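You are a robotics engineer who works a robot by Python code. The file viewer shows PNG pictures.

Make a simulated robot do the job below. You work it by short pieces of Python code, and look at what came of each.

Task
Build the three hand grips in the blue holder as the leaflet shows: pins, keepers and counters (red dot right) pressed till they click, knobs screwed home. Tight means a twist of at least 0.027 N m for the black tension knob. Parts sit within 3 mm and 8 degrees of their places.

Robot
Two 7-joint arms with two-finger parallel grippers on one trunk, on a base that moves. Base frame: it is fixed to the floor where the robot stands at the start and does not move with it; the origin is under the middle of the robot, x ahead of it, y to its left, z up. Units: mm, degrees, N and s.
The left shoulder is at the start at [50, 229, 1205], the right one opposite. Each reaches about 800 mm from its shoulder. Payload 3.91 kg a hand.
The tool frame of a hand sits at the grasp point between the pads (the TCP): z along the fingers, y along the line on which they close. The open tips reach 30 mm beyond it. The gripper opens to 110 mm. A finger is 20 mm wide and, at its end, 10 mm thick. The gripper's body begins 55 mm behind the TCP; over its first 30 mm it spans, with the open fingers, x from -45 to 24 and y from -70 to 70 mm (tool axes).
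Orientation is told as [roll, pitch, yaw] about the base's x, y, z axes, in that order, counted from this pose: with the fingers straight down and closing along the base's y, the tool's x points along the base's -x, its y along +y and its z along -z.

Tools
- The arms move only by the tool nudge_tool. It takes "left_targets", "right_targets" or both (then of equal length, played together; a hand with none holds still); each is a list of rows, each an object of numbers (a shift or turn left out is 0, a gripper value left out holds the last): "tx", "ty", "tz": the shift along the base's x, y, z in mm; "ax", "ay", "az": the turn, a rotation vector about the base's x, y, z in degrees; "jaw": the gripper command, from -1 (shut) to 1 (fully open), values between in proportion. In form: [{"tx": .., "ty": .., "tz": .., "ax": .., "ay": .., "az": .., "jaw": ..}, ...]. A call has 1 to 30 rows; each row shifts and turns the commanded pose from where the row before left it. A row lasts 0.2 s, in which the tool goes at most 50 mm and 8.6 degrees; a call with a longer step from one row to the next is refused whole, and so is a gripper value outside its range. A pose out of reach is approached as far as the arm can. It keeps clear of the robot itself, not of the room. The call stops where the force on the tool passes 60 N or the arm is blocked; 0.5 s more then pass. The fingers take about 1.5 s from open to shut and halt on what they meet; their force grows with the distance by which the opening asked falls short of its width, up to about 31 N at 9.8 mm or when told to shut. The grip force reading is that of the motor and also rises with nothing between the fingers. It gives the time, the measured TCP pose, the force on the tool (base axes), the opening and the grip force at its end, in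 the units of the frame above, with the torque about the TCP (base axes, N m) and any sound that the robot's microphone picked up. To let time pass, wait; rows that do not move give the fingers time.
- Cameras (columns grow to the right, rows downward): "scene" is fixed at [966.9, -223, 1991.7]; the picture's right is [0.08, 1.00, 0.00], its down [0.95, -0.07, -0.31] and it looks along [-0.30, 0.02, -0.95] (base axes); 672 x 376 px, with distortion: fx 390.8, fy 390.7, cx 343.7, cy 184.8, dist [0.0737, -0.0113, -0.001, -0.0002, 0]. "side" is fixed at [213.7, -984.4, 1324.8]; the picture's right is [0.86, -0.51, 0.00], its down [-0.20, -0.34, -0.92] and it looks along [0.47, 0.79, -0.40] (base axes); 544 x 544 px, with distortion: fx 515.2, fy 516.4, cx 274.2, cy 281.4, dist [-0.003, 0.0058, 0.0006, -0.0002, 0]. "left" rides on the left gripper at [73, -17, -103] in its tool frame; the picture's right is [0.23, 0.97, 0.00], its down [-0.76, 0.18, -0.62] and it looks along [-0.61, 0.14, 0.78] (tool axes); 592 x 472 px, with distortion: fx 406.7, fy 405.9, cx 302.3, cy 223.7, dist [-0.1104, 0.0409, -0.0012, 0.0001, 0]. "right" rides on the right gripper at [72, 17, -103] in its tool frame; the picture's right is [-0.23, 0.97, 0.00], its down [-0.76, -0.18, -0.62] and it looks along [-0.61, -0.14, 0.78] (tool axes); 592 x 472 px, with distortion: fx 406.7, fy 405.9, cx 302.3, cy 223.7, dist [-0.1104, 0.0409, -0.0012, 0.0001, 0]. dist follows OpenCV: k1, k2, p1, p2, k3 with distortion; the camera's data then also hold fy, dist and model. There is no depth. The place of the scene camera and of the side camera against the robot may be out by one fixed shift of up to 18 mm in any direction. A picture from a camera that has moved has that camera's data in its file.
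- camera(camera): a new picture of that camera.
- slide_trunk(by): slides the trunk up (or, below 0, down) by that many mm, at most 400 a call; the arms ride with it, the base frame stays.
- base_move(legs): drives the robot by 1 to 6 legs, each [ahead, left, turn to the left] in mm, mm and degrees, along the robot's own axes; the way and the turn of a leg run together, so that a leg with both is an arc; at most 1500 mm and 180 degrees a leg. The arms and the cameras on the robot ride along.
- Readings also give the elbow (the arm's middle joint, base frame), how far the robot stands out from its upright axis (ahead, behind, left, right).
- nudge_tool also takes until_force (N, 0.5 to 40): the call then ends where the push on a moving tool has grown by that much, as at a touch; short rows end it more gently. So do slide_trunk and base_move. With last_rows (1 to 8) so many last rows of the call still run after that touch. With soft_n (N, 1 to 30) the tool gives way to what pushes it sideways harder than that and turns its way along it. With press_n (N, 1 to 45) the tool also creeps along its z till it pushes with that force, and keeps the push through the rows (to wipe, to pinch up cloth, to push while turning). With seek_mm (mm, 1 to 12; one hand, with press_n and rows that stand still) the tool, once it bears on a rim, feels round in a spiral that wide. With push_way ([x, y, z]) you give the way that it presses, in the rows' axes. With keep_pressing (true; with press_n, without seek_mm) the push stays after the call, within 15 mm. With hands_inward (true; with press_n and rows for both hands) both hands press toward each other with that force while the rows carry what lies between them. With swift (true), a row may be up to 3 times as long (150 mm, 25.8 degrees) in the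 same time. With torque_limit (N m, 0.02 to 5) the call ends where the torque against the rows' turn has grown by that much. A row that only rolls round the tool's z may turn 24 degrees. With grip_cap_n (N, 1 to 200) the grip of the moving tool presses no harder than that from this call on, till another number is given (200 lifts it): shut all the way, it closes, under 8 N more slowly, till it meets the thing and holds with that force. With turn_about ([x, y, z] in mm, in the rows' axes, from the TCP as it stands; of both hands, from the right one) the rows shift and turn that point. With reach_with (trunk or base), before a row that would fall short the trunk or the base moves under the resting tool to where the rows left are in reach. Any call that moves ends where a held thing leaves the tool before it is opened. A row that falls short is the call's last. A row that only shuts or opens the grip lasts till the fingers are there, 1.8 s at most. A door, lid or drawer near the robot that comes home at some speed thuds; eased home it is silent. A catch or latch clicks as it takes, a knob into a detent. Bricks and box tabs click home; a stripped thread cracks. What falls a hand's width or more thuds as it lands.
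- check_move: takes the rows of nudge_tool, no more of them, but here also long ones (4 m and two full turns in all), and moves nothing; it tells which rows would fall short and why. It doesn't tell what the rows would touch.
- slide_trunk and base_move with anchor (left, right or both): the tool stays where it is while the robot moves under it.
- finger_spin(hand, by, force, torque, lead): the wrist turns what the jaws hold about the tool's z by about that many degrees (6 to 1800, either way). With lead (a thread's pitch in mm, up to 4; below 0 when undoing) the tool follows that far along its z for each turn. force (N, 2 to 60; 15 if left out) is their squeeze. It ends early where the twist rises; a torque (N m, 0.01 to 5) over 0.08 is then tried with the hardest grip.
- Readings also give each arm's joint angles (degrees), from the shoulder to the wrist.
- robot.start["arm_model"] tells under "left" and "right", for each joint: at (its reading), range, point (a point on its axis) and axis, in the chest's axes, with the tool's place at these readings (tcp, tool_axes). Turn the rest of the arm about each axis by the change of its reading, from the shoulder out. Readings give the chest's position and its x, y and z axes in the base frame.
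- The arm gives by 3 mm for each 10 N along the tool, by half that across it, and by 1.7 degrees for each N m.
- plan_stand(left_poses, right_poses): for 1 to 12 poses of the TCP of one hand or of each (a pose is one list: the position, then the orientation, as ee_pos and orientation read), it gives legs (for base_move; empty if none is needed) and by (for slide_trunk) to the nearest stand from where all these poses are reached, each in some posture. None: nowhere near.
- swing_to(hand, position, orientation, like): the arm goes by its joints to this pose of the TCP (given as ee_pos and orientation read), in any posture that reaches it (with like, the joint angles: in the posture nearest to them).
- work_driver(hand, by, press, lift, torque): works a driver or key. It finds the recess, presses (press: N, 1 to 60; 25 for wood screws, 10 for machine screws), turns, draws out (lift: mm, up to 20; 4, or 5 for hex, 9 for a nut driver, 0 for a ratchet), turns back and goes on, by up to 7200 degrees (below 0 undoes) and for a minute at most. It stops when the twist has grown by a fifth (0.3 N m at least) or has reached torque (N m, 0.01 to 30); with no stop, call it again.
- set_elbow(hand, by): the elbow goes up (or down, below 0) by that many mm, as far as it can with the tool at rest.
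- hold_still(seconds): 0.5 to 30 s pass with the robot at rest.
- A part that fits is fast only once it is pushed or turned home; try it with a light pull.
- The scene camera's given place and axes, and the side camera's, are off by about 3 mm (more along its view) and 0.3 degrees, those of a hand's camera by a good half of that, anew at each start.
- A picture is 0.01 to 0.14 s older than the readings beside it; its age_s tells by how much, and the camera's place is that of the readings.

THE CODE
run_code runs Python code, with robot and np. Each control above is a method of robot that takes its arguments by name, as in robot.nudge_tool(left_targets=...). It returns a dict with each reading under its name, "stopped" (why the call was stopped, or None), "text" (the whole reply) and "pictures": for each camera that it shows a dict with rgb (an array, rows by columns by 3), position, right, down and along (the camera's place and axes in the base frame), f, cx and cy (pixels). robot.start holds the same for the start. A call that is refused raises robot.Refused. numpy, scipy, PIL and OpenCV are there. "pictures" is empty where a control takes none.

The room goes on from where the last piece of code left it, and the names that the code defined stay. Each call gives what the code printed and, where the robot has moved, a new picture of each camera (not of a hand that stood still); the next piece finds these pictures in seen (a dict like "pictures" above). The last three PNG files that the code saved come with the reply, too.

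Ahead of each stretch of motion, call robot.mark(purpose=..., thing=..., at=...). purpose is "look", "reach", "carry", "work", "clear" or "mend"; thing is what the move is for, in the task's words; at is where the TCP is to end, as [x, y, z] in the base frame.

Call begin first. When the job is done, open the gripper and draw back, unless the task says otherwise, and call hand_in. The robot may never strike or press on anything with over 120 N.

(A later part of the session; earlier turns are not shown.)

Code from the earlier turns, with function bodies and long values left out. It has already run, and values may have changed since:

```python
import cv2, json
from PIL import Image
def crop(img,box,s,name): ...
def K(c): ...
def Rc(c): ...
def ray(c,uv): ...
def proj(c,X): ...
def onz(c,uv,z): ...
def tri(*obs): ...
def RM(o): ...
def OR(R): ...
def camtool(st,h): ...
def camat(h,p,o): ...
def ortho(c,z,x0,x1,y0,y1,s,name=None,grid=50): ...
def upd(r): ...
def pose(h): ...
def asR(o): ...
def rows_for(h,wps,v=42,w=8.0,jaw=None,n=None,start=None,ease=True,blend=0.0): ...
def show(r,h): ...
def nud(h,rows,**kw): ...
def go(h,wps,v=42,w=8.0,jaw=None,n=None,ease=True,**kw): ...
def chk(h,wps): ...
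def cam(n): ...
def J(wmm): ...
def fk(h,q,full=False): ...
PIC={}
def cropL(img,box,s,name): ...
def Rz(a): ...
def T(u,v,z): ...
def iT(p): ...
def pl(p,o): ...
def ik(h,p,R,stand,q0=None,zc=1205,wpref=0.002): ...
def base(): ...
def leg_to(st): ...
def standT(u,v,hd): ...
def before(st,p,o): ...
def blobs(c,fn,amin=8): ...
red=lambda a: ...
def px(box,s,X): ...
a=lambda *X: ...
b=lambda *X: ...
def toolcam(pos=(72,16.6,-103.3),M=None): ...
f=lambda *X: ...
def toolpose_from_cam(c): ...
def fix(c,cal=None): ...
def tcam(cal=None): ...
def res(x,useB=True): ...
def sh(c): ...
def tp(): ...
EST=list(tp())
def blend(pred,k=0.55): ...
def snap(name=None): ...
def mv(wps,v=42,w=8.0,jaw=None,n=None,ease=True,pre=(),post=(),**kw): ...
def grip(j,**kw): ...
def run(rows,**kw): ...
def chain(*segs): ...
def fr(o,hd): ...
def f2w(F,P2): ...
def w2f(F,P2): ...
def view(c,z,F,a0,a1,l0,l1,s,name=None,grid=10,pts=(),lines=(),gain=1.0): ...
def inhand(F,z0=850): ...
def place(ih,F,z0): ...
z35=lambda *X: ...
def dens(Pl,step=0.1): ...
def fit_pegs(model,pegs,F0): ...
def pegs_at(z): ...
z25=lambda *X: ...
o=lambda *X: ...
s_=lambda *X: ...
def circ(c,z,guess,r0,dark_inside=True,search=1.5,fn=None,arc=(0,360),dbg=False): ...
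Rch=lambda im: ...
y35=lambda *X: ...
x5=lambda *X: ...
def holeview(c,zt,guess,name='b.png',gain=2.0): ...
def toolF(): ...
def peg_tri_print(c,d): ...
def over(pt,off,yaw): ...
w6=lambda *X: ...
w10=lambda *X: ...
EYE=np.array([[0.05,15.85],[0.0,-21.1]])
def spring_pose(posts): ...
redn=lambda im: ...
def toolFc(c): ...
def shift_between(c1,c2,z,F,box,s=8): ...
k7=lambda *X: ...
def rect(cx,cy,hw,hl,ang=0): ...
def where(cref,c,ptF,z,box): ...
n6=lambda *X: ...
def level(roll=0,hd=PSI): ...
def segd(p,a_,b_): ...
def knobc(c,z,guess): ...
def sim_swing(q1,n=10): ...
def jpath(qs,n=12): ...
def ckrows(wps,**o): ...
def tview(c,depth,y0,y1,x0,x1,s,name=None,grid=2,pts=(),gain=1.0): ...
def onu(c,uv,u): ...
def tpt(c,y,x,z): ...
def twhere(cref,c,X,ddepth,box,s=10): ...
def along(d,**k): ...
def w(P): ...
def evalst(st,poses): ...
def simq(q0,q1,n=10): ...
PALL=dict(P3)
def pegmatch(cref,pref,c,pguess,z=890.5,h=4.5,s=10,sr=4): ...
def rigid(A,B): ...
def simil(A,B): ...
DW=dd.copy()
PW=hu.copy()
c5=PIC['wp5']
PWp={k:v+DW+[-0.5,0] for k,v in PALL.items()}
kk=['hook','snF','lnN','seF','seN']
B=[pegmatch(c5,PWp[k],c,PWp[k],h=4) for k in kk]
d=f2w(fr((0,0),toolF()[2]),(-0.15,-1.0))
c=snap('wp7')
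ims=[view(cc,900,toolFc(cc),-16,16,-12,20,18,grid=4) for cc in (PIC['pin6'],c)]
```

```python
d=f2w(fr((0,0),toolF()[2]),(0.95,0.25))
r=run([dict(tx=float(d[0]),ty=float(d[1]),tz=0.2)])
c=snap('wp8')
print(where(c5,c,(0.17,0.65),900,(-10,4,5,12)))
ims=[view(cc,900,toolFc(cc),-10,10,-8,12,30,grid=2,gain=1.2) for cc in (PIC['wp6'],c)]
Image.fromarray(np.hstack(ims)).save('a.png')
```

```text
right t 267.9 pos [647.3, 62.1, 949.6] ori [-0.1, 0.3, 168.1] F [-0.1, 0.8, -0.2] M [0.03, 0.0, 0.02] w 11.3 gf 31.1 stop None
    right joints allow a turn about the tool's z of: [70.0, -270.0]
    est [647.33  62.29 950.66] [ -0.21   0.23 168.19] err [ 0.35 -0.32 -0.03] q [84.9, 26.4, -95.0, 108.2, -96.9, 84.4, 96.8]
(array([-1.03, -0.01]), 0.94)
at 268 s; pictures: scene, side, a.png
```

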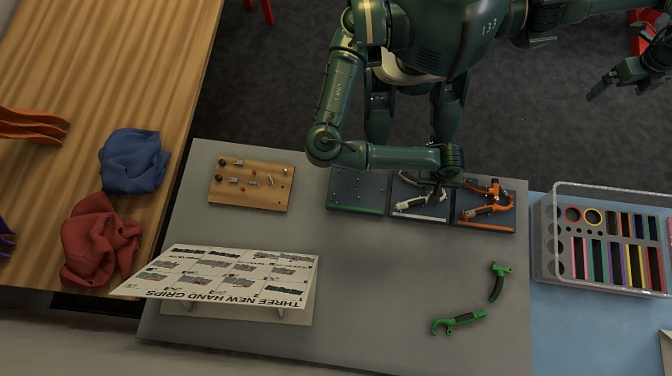

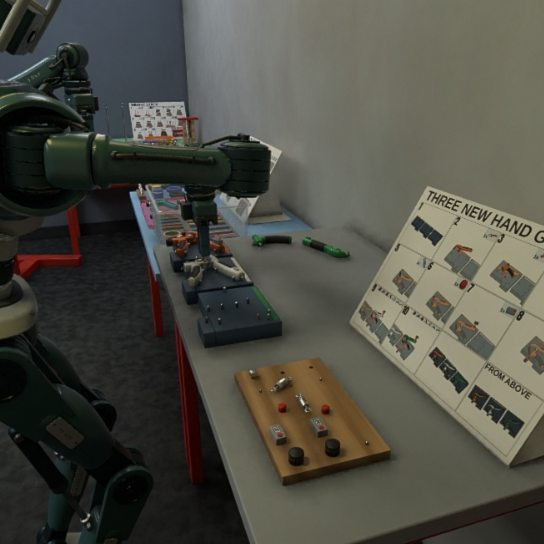

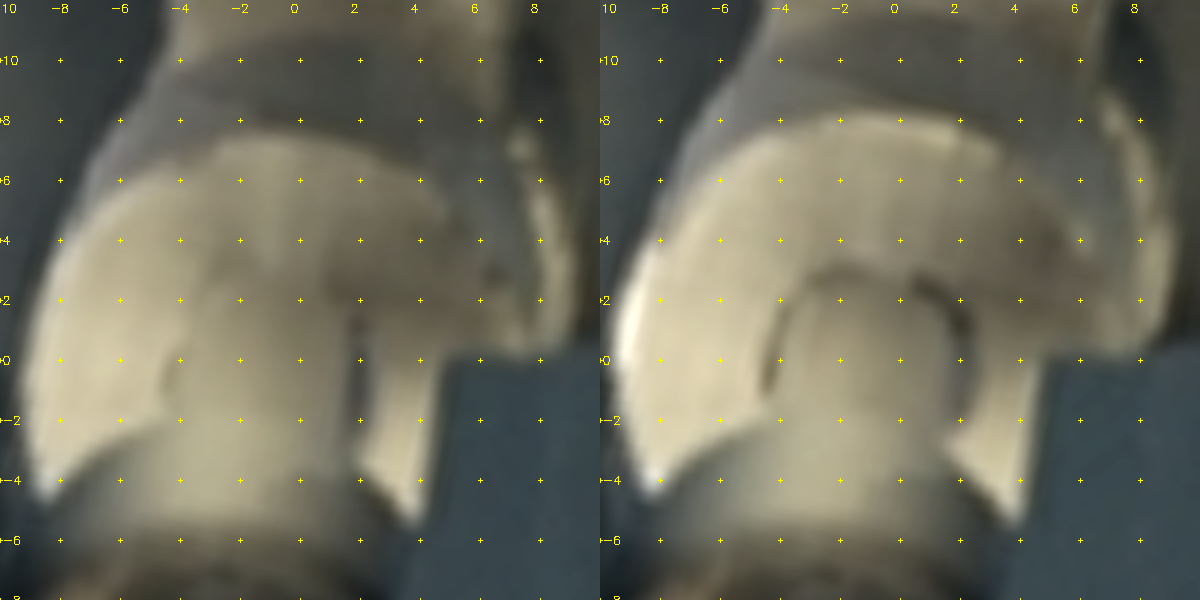

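```python
r=run([dict(tz=-1.5)]*3+[dict(tz=-2)]*6,until_force=6)
c=snap('wp9')
print(where(c5,c,(0.17,0.65),900,(-10,4,5,12)))
ims=[view(cc,900,toolFc(cc),-16,16,-12,20,18,grid=4) for cc in (PIC['pin6'],c)]
Image.fromarray(np.hstack(ims)).save('a.png')
```

```text
right t 270.2 pos [646.7, 61.2, 939.9] ori [-0.2, 0.3, 168.3] F [1.1, 0.5, 0.7] M [0.01, -0.01, -0.01] w 11.3 gf 31.0 stop stopped in row 9 (right hand): the force on the tool changed by as much as was asked; the commanded pose now lies on the row's line, as far along as the tool got
    right joints allow a turn about the tool's z of: [80.0, -270.0] | stopped in row 9 (right hand): the force on the tool changed by as much as was asked; the commanded pose now lies on the row's line, as far along as the tool got
    est [646.66  61.2  940.39] [ -0.25   0.28 168.29] err [-0.67 -1.08  6.22] q [83.9, 26.4, -95.7, 107.9, -98.1, 83.6, 96.7]
(array([-3.53, -3.47]), 0.39)
at 270 s; pictures: scene, right, side, a.png
```

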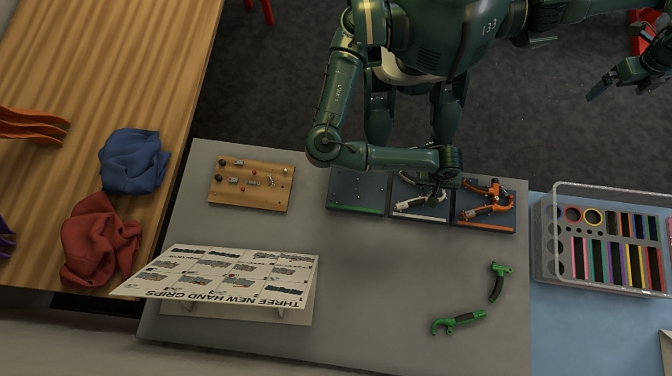

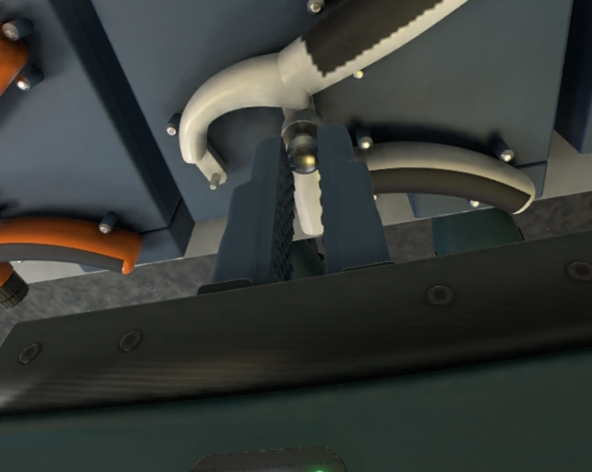

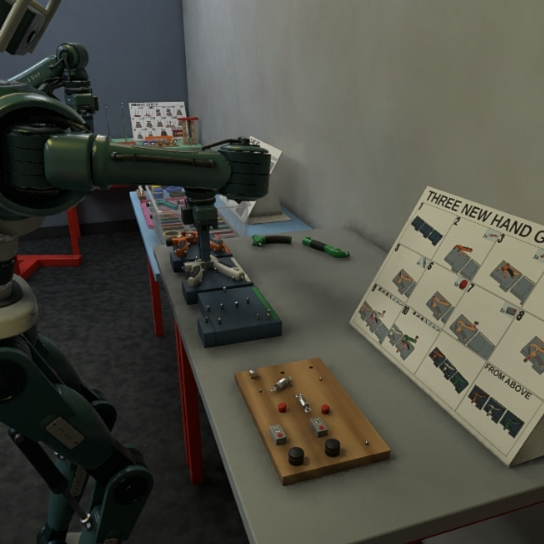

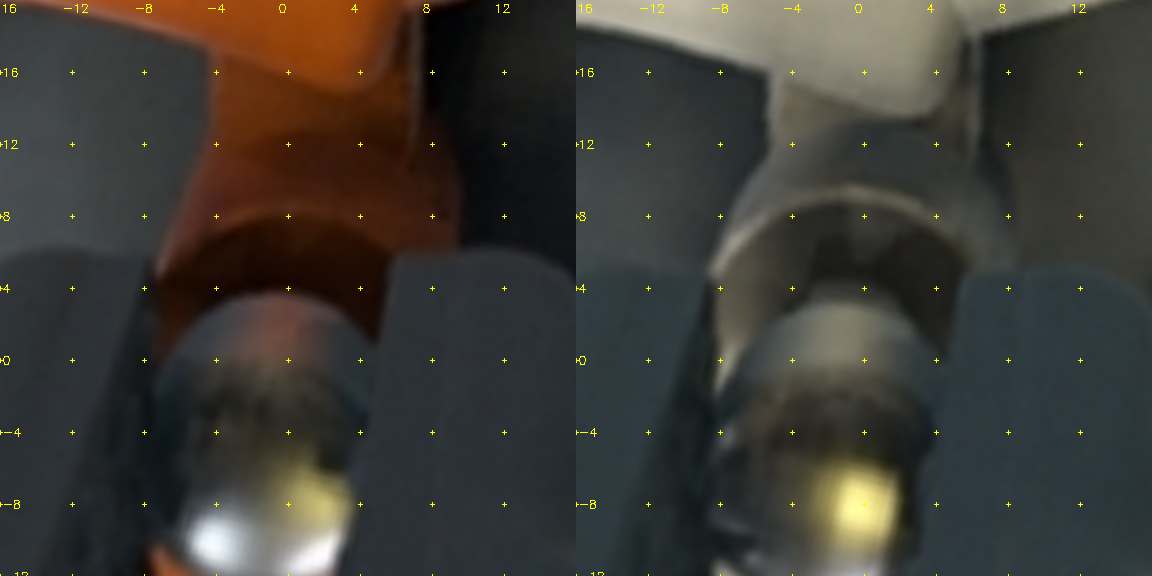

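```python
def regist(cref,c,PP,kk,z=890.5):
    B=[pegmatch(cref,PP[k],c,PP[k],h=4,z=z) for k in kk];ok=[i for i,b in enumerate(B) if b[1]>0.85]
    A=np.array([PP[kk[i]] for i in ok]);Bq=np.array([B[i][0] for i in ok])
    s=simil(A,Bq);cp=c['position'];H=cp[2]-z
    # true camera place in the reference picture's frame
    xy=(A-(Bq-cp[:2])/s[0]).mean(0);d=np.r_[xy,z+H/s[0]]-cp
    c2=dict(c);c2['position']=cp+d;c2['tp']=(c['tp'][0]+d,c['tp'][1])
    return c2,np.round(d,2),len(ok),round(s[1],2)
kk=['hook','snF','lnN','seF','seN','lnF']
R_={}
for k in ['wp4','wp6','wp7','wp8','wp9']:
    R_[k],d,n,a=regist(PIC['wp5'],PIC[k],PWp,kk);print(k,d,n,a,'TCP in wp5 frame',R_[k]['tp'][0],w2f(toolFc(PIC['wp5']),R_[k]['tp'][0]))
F5=toolFc(PIC['wp5'])
for k in ['wp8','wp9']:
    print(k,'long',shift_between(PIC['wp5'],R_[k],897,F5,(-40,-15,14,36),s=10),shift_between(PIC['wp5'],R_[k],902,F5,(6,30,22,45),s=10),'short',shift_between(PIC['wp5'],R_[k],897,F5,(30,90,-50,-8),s=10))
ims=[view(cc,900,F5,-30,30,-16,30,10,grid=4) for cc in (PIC['wp5'],R_['wp9'])]
Image.fromarray(np.hstack(ims)).save('a.png')
```

```text
wp4 [-0.49 -0.79 -0.87] 6 -0.01 TCP in wp5 frame [646.06  59.98 960.43] [ 3.32 -0.21]
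wp6 [ 1.07 -0.43 -0.61] 5 0.08 TCP in wp5 frame [648.02  62.   950.02] [0.94 1.3 ]
wp7 [ 0.14 -0.41 -0.48] 5 0.04 TCP in wp5 frame [647.08  63.18 950.02] [-0.02  0.13]
wp8 [-0.27 -0.21 -0.69] 5 0.02 TCP in wp5 frame [647.06  62.08 949.97] [1.05 0.34]
wp9 [ 0.34 -0.03 -0.49] 5 0.05 TCP in wp5 frame [647.    61.18 939.89] [1.95 0.46]
wp8 long (array([ 0., -0.]), 1.0) (array([ 0., -0.]), 1.0) short (array([ 0. , -0.1]), 0.99)
wp9 long (array([ 0., -0.]), 1.0) (array([0. , 0.1]), 0.99) short (array([-0.7,  0.1]), 0.93)
at 270 s; pictures: a.png
```

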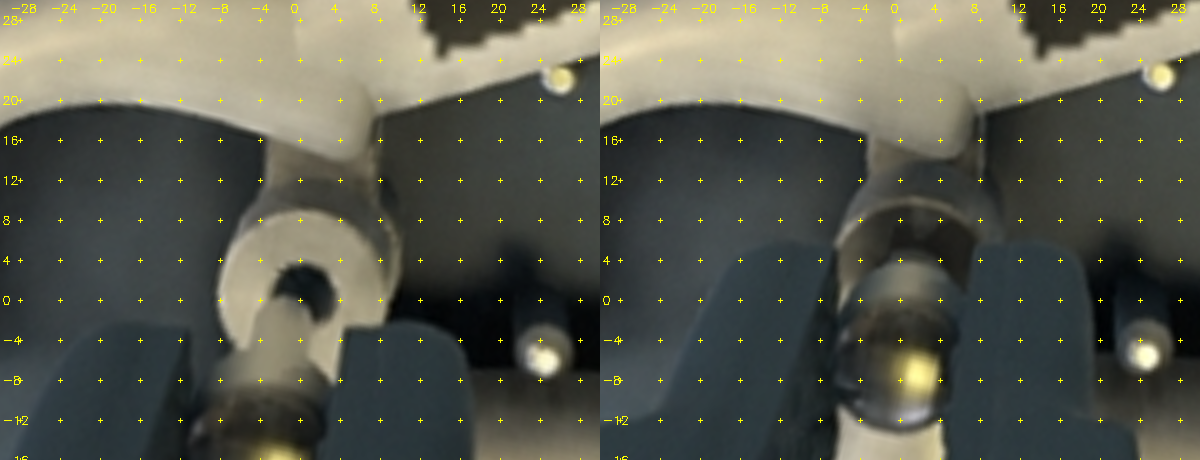

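```python
ims=[np.array(cropL(np.clip(PIC[k]['rgb']*1.5,0,255).astype(np.uint8),(270,90,340,185),6,'x.png')) for k in ('wp8','wp9','pin6')]
Image.fromarray(np.hstack(ims)).save('a.png')
ims=[view(cc,895,F5,-50,110,-70,30,6,grid=10,gain=1.2) for cc in (R_['wp8'],R_['wp9'])]
Image.fromarray(np.vstack(ims)).save('b.png')
```

```text
at 270 s; pictures: x.png, a.png, b.png
```

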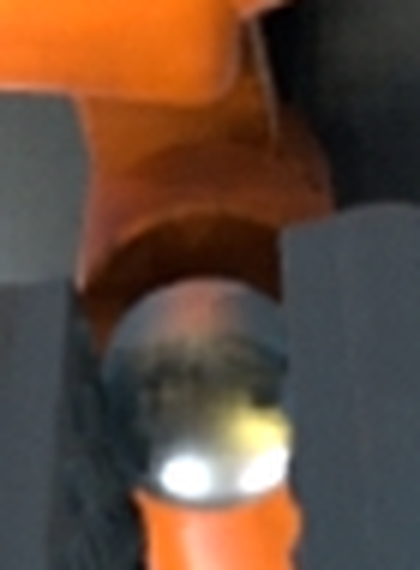

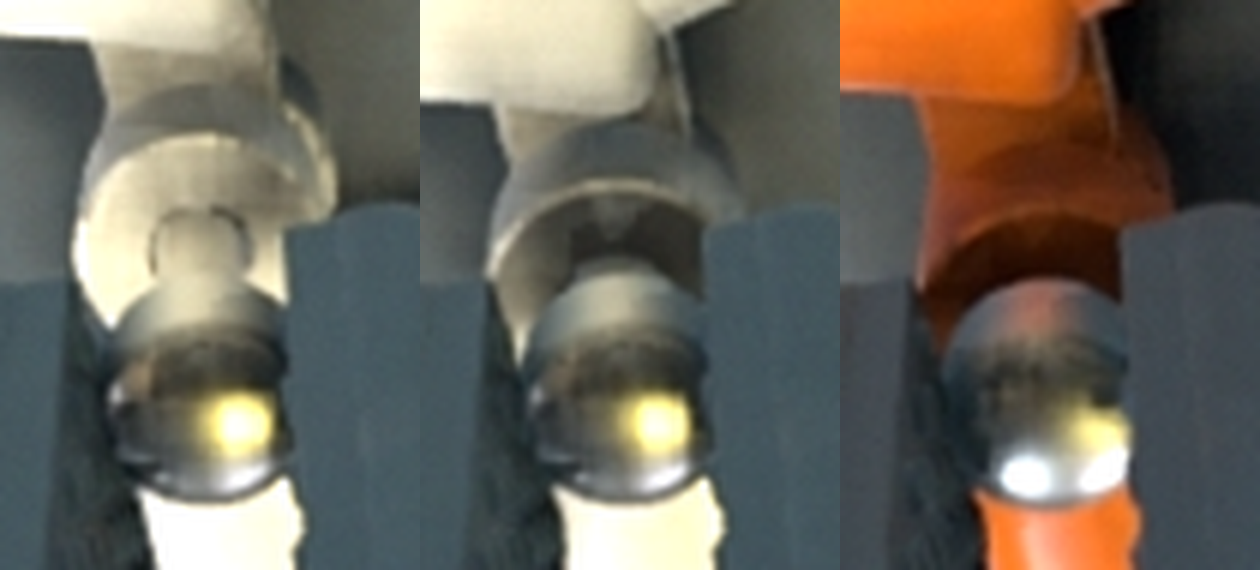

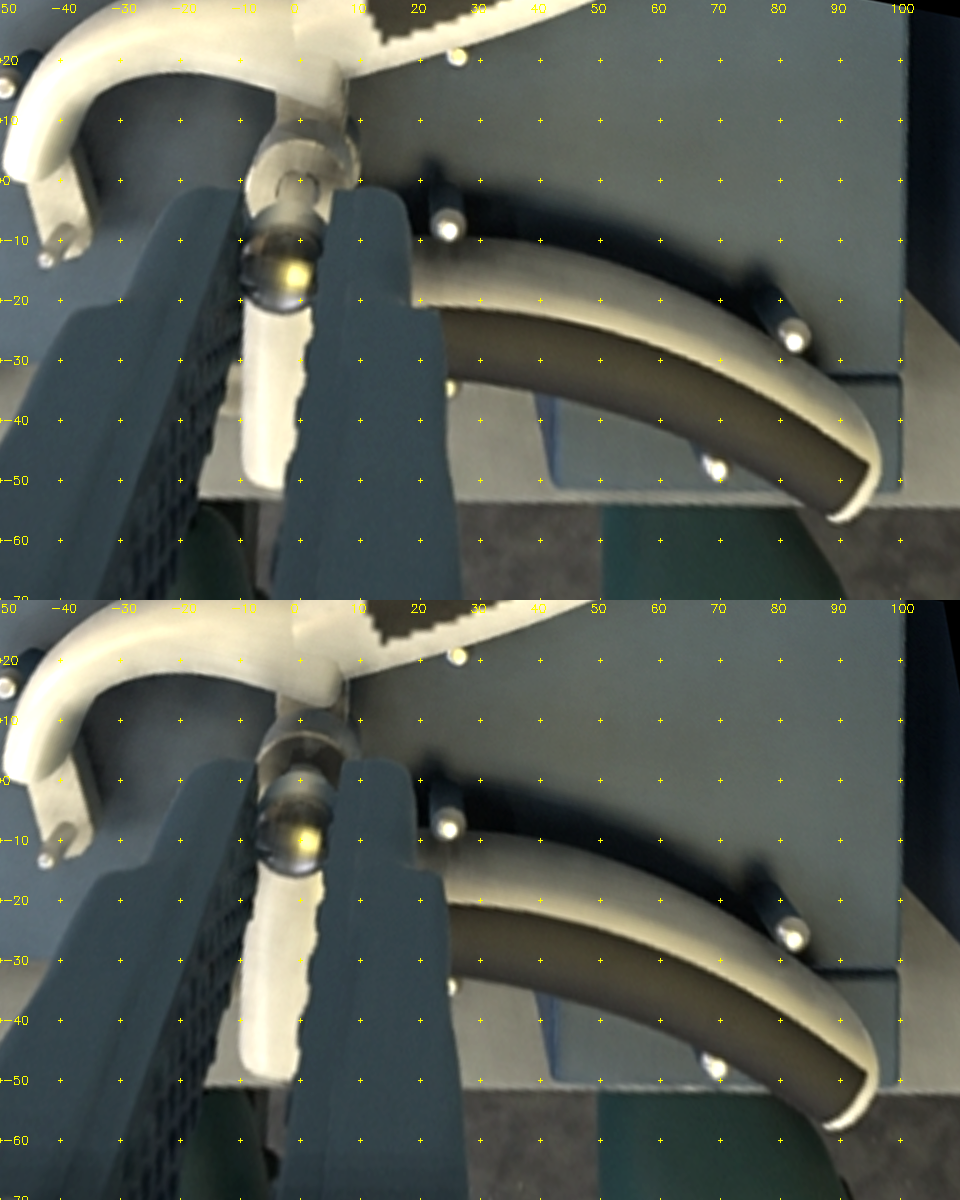

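```python
d=f2w(fr((0,0),toolF()[2]),(-0.35,-0.85))
r=run([dict(tx=float(d[0]),ty=float(d[1]),tz=0.5),{}]+[dict(tz=-1.2)]*7,until_force=6)
c=snap('wp10');R_['wp10'],d,n,a=regist(PIC['wp5'],c,PWp,kk);print(d,n,a,R_['wp10']['tp'][0],w2f(F5,R_['wp10']['tp'][0]))
ims=[view(cc,895,F5,-50,110,-70,30,6,grid=10,gain=1.2) for cc in (R_['wp9'],R_['wp10'])]
Image.fromarray(np.vstack(ims)).save('b.png')
```

```text
right t 272.3 pos [647.1, 60.9, 937.1] ori [-0.2, 0.3, 168.3] F [-0.8, 0.2, 0.3] M [-0.02, -0.05, -0.01] w 11.3 gf 31.1 stop stopped in row 8 (right hand): the force on the tool changed by as much as was asked; the commanded pose now lies on the row's line, as far along as the tool got
    right joints allow a turn about the tool's z of: [80.0, -270.0] | stopped in row 8 (right hand): the force on the tool changed by as much as was asked; the commanded pose now lies on the row's line, as far along as the tool got
    est [646.46  61.81 937.51] [ -0.2    0.25 168.27] err [0.55 0.09 5.02] q [83.6, 26.2, -95.8, 107.9, -98.5, 83.4, 96.9]
[-0.5   0.21 -0.52] 5 0.01 [645.95  62.02 936.99] [ 1.34 -0.73]
at 272 s; pictures: scene, side, b.png
```

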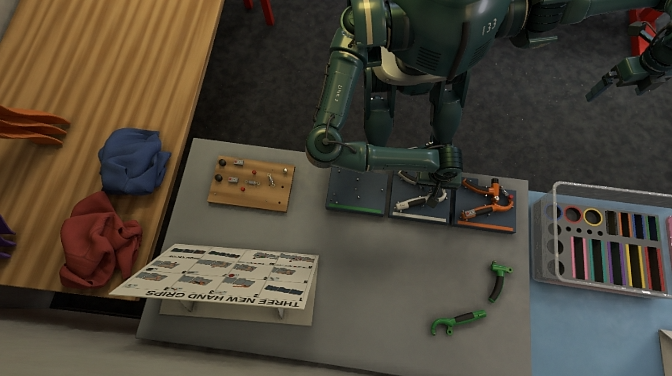

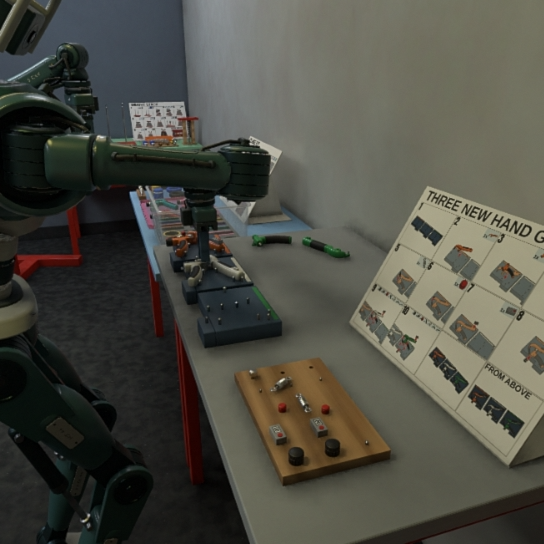

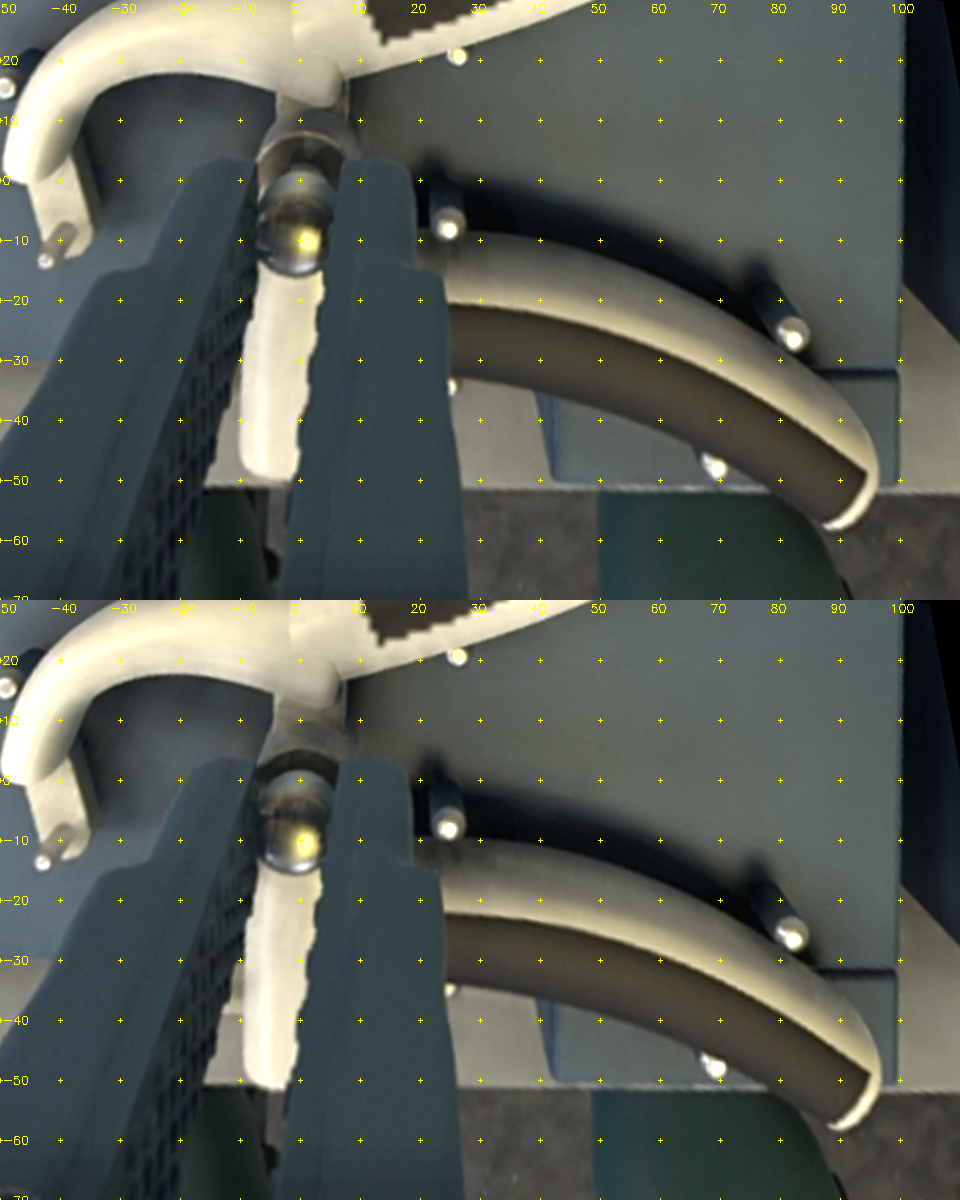

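```python
r=run([dict(tz=-1.5)]*9,until_force=22)
c=snap('wp11');R_['wp11'],d,n,a=regist(PIC['wp5'],c,PWp,kk);print(d,n,a,R_['wp11']['tp'][0],w2f(F5,R_['wp11']['tp'][0]))
ims=[np.array(cropL(np.clip(PIC[k]['rgb']*1.5,0,255).astype(np.uint8),(270,90,340,185),6,'a.png')) for k in ('wp11','pin7')]
Image.fromarray(np.hstack(ims)).save('a.png')
```

```text
right t 274.4 pos [645.5, 63.2, 932.3] ori [-0.3, 0.5, 168.4] F [-1.5, -1.2, 16.3] M [-0.12, 0.11, 0.0] w 11.3 gf 31.2 stop None
    right joints allow a turn about the tool's z of: [90.0, -270.0] | heard: snap
    est [645.44  62.71 932.74] [ -0.32   0.42 168.36] err [-1.01  0.9   8.73] q [82.9, 26.1, -96.2, 107.5, -99.4, 82.9, 96.7]
[ 0.38 -0.29 -1.28] 5 0.04 [645.83  62.41 931.45] [ 0.98 -0.94]
at 274 s; pictures: scene, right, side, a.png
```

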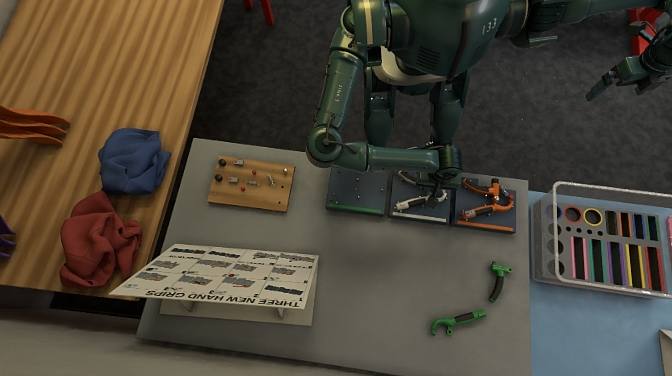

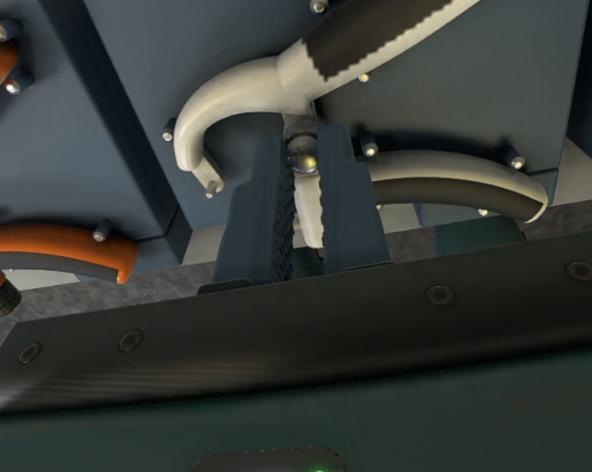

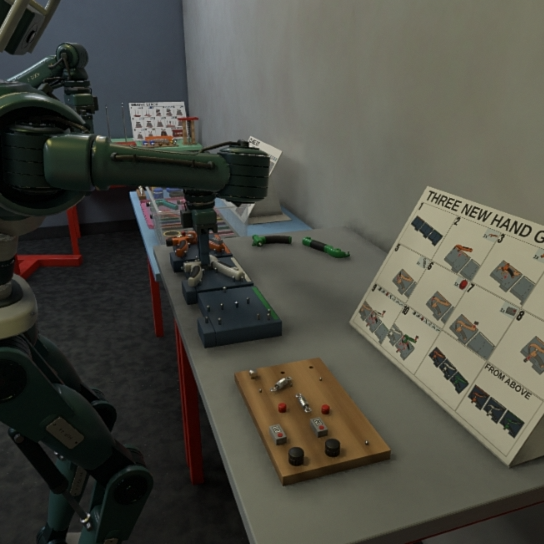

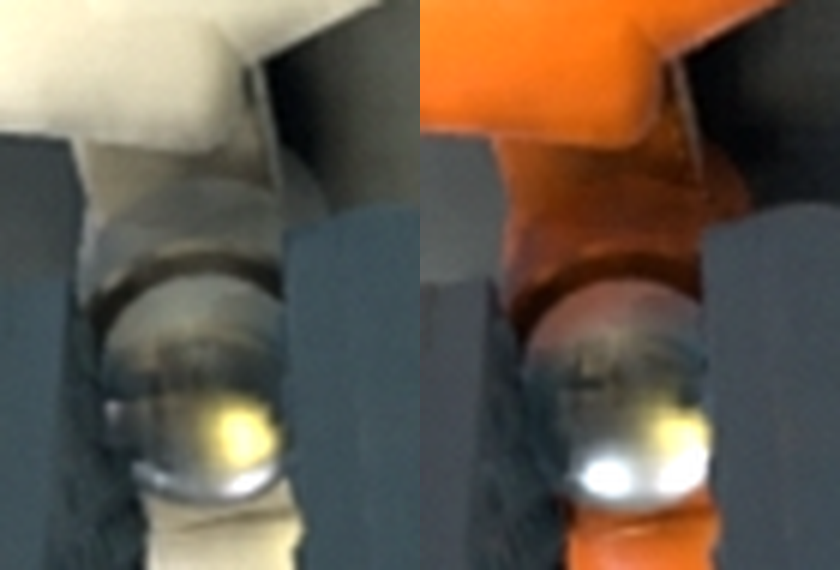

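```python
robot.mark(purpose='clear', thing='pin for the white grip', at=[646,62,965])
r=run([dict(tz=5.3),dict(jaw=J(24))]);EST[:]=list(tp())
c=PIC['wp3']
ea=onz(c,[466,69],871.3);eb=onz(c,[551,52],871.3);print(ea,eb)
ea=circ(c,871.3,ea,3.0,fn=Rch);eb=circ(c,871.3,eb,3.0,fn=Rch);print(ea,eb)
ea=ea[0];eb=eb[0];yw=np.degrees(np.arctan2(*(eb-ea)[::-1]));g=over((ea+eb)/2,EYE.mean(0),yw);print(g,yw)
robot.mark(purpose='reach', thing='spring for the white grip', at=[float(g[0]),float(g[1]),898])
p0=EST[0].copy()
r=mv([(p0+[0,0,22],None),(p0+[-5,-40,38],[0,0,174]),(np.r_[g+[5,45],960],[0,0,yw-6]),(np.r_[g,926],[0,0,yw])],jaw=J(24))
c=snap('wsp0')
ims=[view(cc,871.3,toolFc(cc),-25,25,-35,30,12,grid=5,pts=[(*e,3) for e in EYE]) for cc in (PIC['spr0'],c)]
Image.fromarray(np.hstack(ims)).save('a.png')
```

```text
right t 275.2 pos [644.6, 61.7, 929.9] ori [-0.3, 0.3, 168.1] F [0.0, -0.8, 0.7] M [0.0, 0.01, 0.0] w 24.3 gf 0.1 stop None
    right joints allow a turn about the tool's z of: [90.0, -270.0]
    est [645.43  61.51 930.14] [ -0.35   0.25 168.1 ] err [-0.01 -1.2  -7.9 ] q [82.7, 26.3, -96.3, 107.8, -99.5, 82.7, 97.1]
[ 575.65 -445.75  871.3 ] [ 567.95 -481.72  871.3 ]
(array([ 575.27, -445.78]), np.float64(2.757149122296866), 0.051151462819811755) (array([ 567.31, -481.87]), np.float64(2.725004065331388), 0.04708166580625339)
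[ 571.83 -461.25] -102.44344480623462
right t 278.7 pos [573.6, -459.6, 925.7] ori [0.1, -0.2, -102.4] F [0.2, -0.4, -0.6] M [-0.02, 0.0, 0.02] w 24.3 gf 0.0 stop None
    right joints allow a turn about the tool's z of: [250.0, -90.0]
    est [ 572.68 -460.03  926.1 ] [   0.03   -0.13 -102.42] err [0.84 1.23 0.1 ] q [81.8, 100.6, -98.8, 97.4, -90.9, 73.0, -78.0]
at 279 s; pictures: scene, right, side, a.png
```

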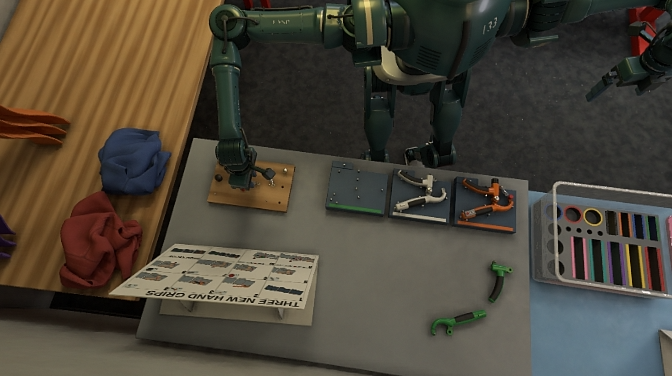

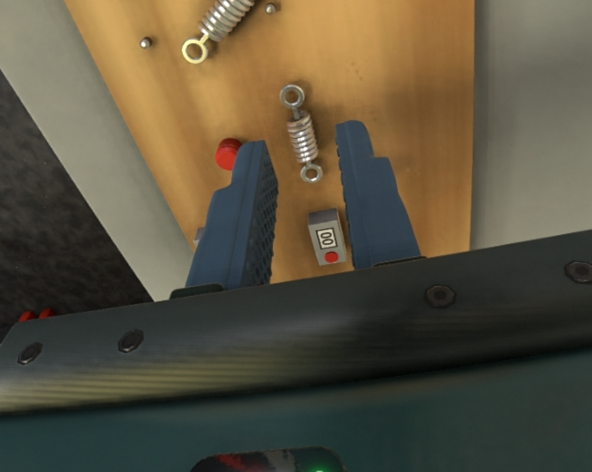

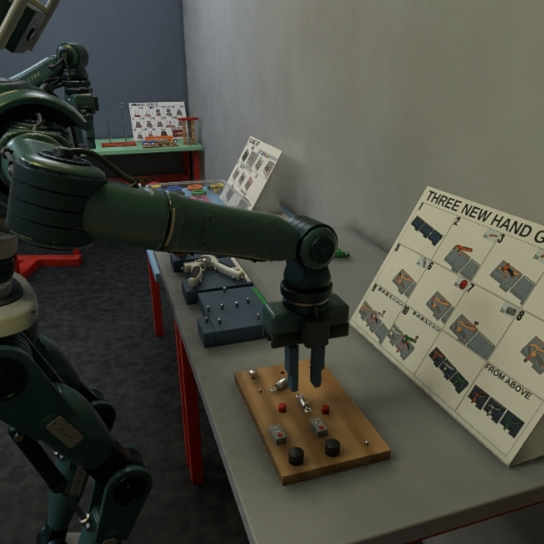

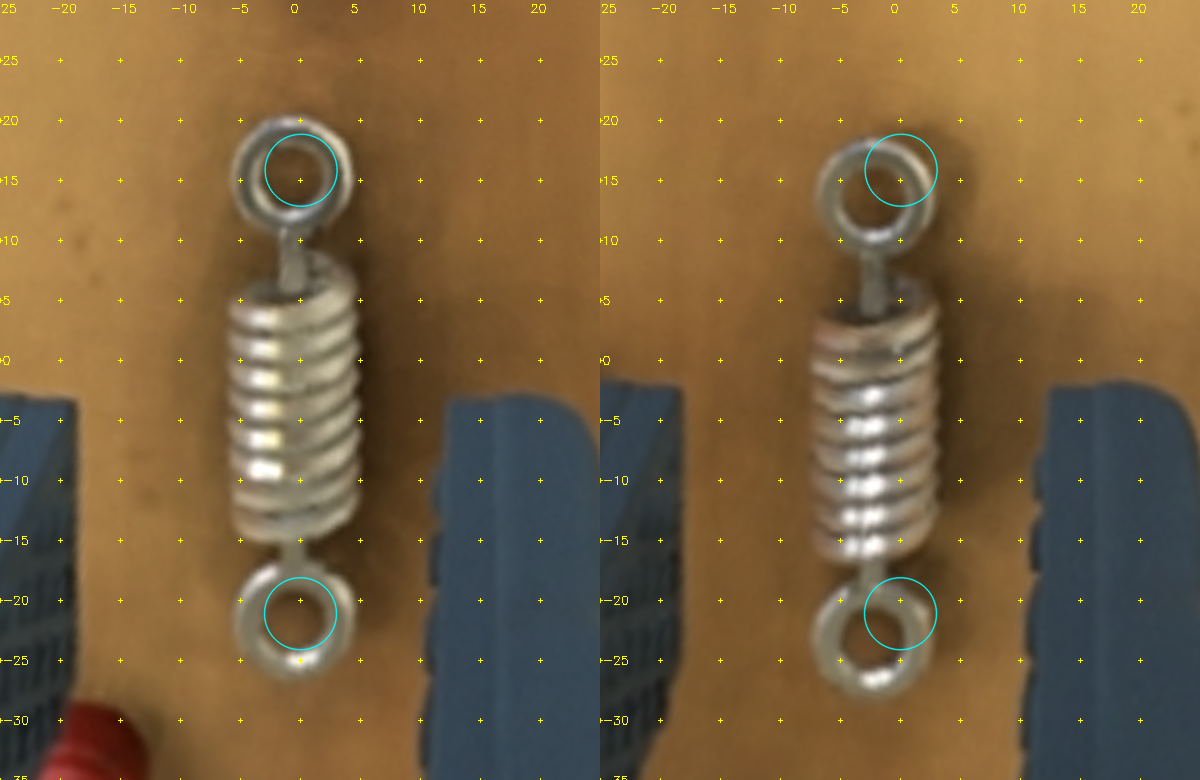

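```python
g=f2w(toolF(),(-2.15,-2.05));yw=OR(EST[1])[2]-0.1
r=mv([(np.r_[g,912],[0,0,yw]),(np.r_[g,897.8],[0,0,yw])],v=12,jaw=J(22))
c=snap('wsp1')
ims=[view(cc,871.3,toolFc(cc),-25,25,-35,30,12,grid=5,pts=[(*e,3) for e in EYE]) for cc in (PIC['spr1'],c)]
Image.fromarray(np.hstack(ims)).save('a.png')
def eyes(c,z):
    F=toolFc(c);return np.array([w2f(F,circ(c,z,f2w(F,e),5.0,dark_inside=False,fn=lambda im:im[...,2],search=1.8)[0]) for e in EYE])
print(eyes(PIC['spr1'],871.3),eyes(c,871.3))
```

```text
right t 279.8 pos [570.7, -463.2, 897.1] ori [0.0, -0.1, -102.4] F [-0.2, 0.8, 0.5] M [-0.01, -0.03, -0.02] w 22.4 gf 0.1 stop None
    right joints allow a turn about the tool's z of: [250.0, -90.0]
    est [ 570.46 -462.19  897.5 ] [   0.03   -0.1  -102.43] err [ 0.33 -0.62 -0.3 ] q [79.2, 99.1, -101.8, 95.7, -90.8, 67.4, -78.3]
[[  0.34  16.69]
 [  0.54 -20.78]] [[  0.27  16.68]
 [  0.2  -19.84]]
at 280 s; pictures: scene, right, side, a.png
```

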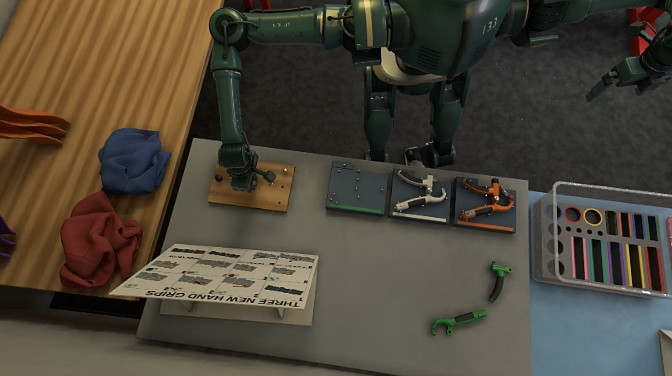

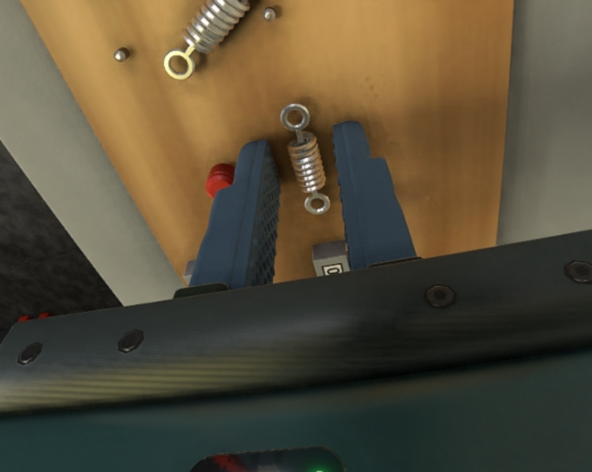

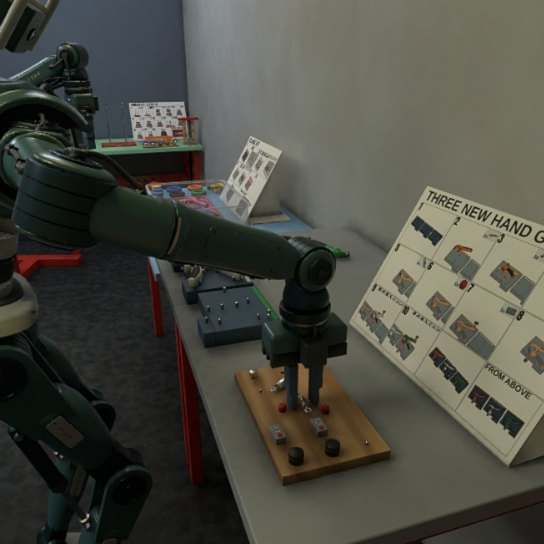

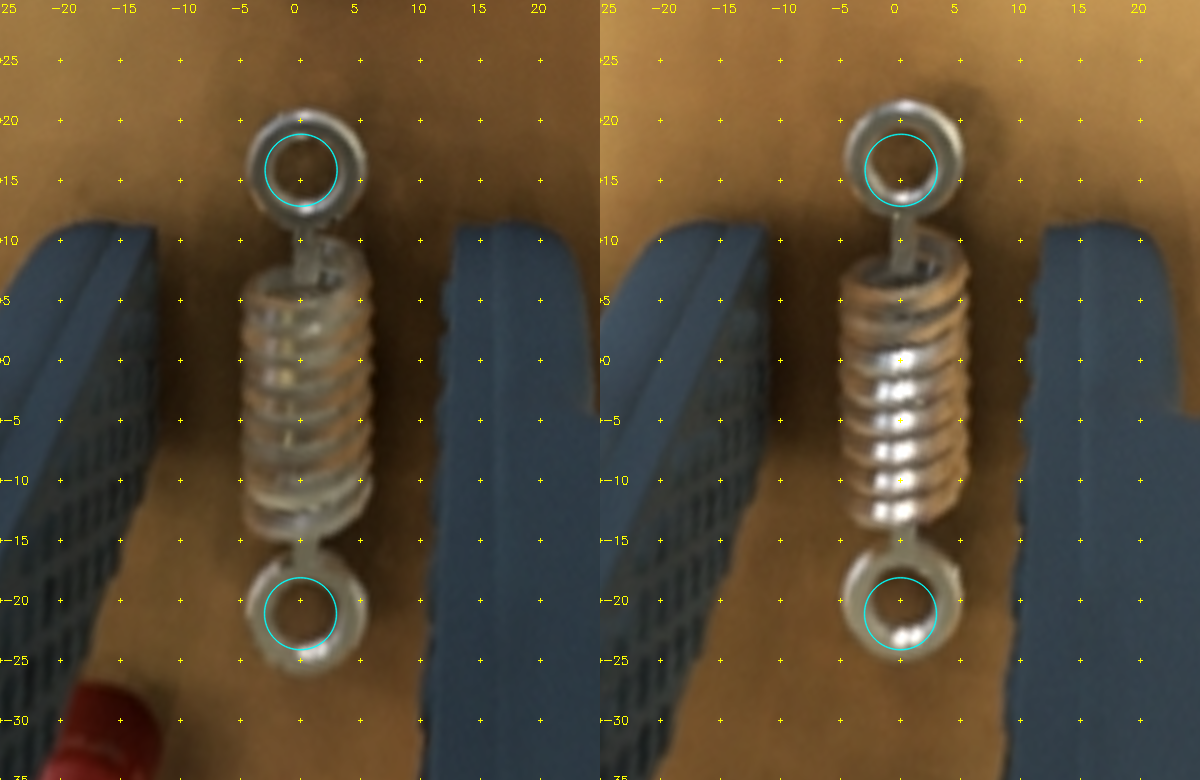

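```python
r=grip(-1)
c=snap('wsp2')
print('in hand vs orange',shift_between(PIC['spr2'],PIC['spr2'],871.3,toolFc(PIC['spr2']),(-6,6,10,22)))
def tshift(c1,c2,depth,box,s=10):
    g=lambda im:cv2.cvtColor(im,cv2.COLOR_RGB2GRAY).astype(np.float32)
    g1=g(tview(c1,depth,*box,s,grid=0)[0]);g2=g(tview(c2,depth,box[0]-4,box[1]+4,box[2]-4,box[3]+4,s,grid=0)[0])
    m=cv2.matchTemplate(g2,g1,cv2.TM_CCOEFF_NORMED);_,mx,_,l=cv2.minMaxLoc(m)
    return np.array([l[0]/s-4,-(l[1]/s-4)]),round(mx,2)
print(tshift(PIC['spr2'],c,26.2,(-6,6,11,22)),tshift(PIC['spr2'],c,26.2,(-5,3,-27,-16)))
g=np.array([669.8,284.9])+[-41.2,-185.0]+f2w(fr((0,0),-148.6+90),(0,-0.8))
robot.mark(purpose='carry', thing='spring for the white grip', at=[float(g[0]),float(g[1]),918])
p0=EST[0].copy()
r=mv([(p0+[0,0,25],None),(p0+[5,45,62],[0,0,-106]),(np.r_[g+[-4,-35],962],[0,0,-146]),(np.r_[g,941],[0,0,-148.6])])
c=snap('wsp3')
ims=[view(cc,898.3,toolFc(cc),-30,30,-40,35,10,grid=5,pts=[(*e,1.5) for e in EYE],gain=1.2) for cc in (PIC['spr3'],c)]
Image.fromarray(np.hstack(ims)).save('a.png')
print(tshift(PIC['wsp2'],c,26.2,(-6,6,11,22)),tshift(PIC['wsp2'],c,26.2,(-5,3,-27,-16)))
```

```text
right t 280.6 pos [570.7, -463.4, 897.0] ori [-0.1, 0.3, -102.4] F [-0.1, -0.1, -0.6] M [0.02, 0.05, 0.01] w 9.9 gf 31.3 stop None
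    right joints allow a turn about the tool's z of: [250.0, -90.0]
in hand vs orange (array([ 0., -0.]), 1.0)
(array([0.1, 0.9]), 0.95) (array([0.1, 0.9]), 0.92)
right t 284.3 pos [627.2, 103.7, 941.8] ori [0.3, -0.3, -148.7] F [-0.3, -0.6, -0.2] M [0.02, 0.01, -0.01] w 9.9 gf 31.2 stop None
    right joints allow a turn about the tool's z of: [110.0, -230.0]
    est [627.27 103.33 941.59] [   0.26   -0.29 -148.69] err [-0.65  3.85  0.59] q [82.8, 18.7, -95.6, 105.8, -98.7, 84.6, 59.2]
(array([0. , 0.1]), 0.73) (array([-0.3, -0.9]), 0.59)
at 284 s; pictures: scene, right, side, a.png
```

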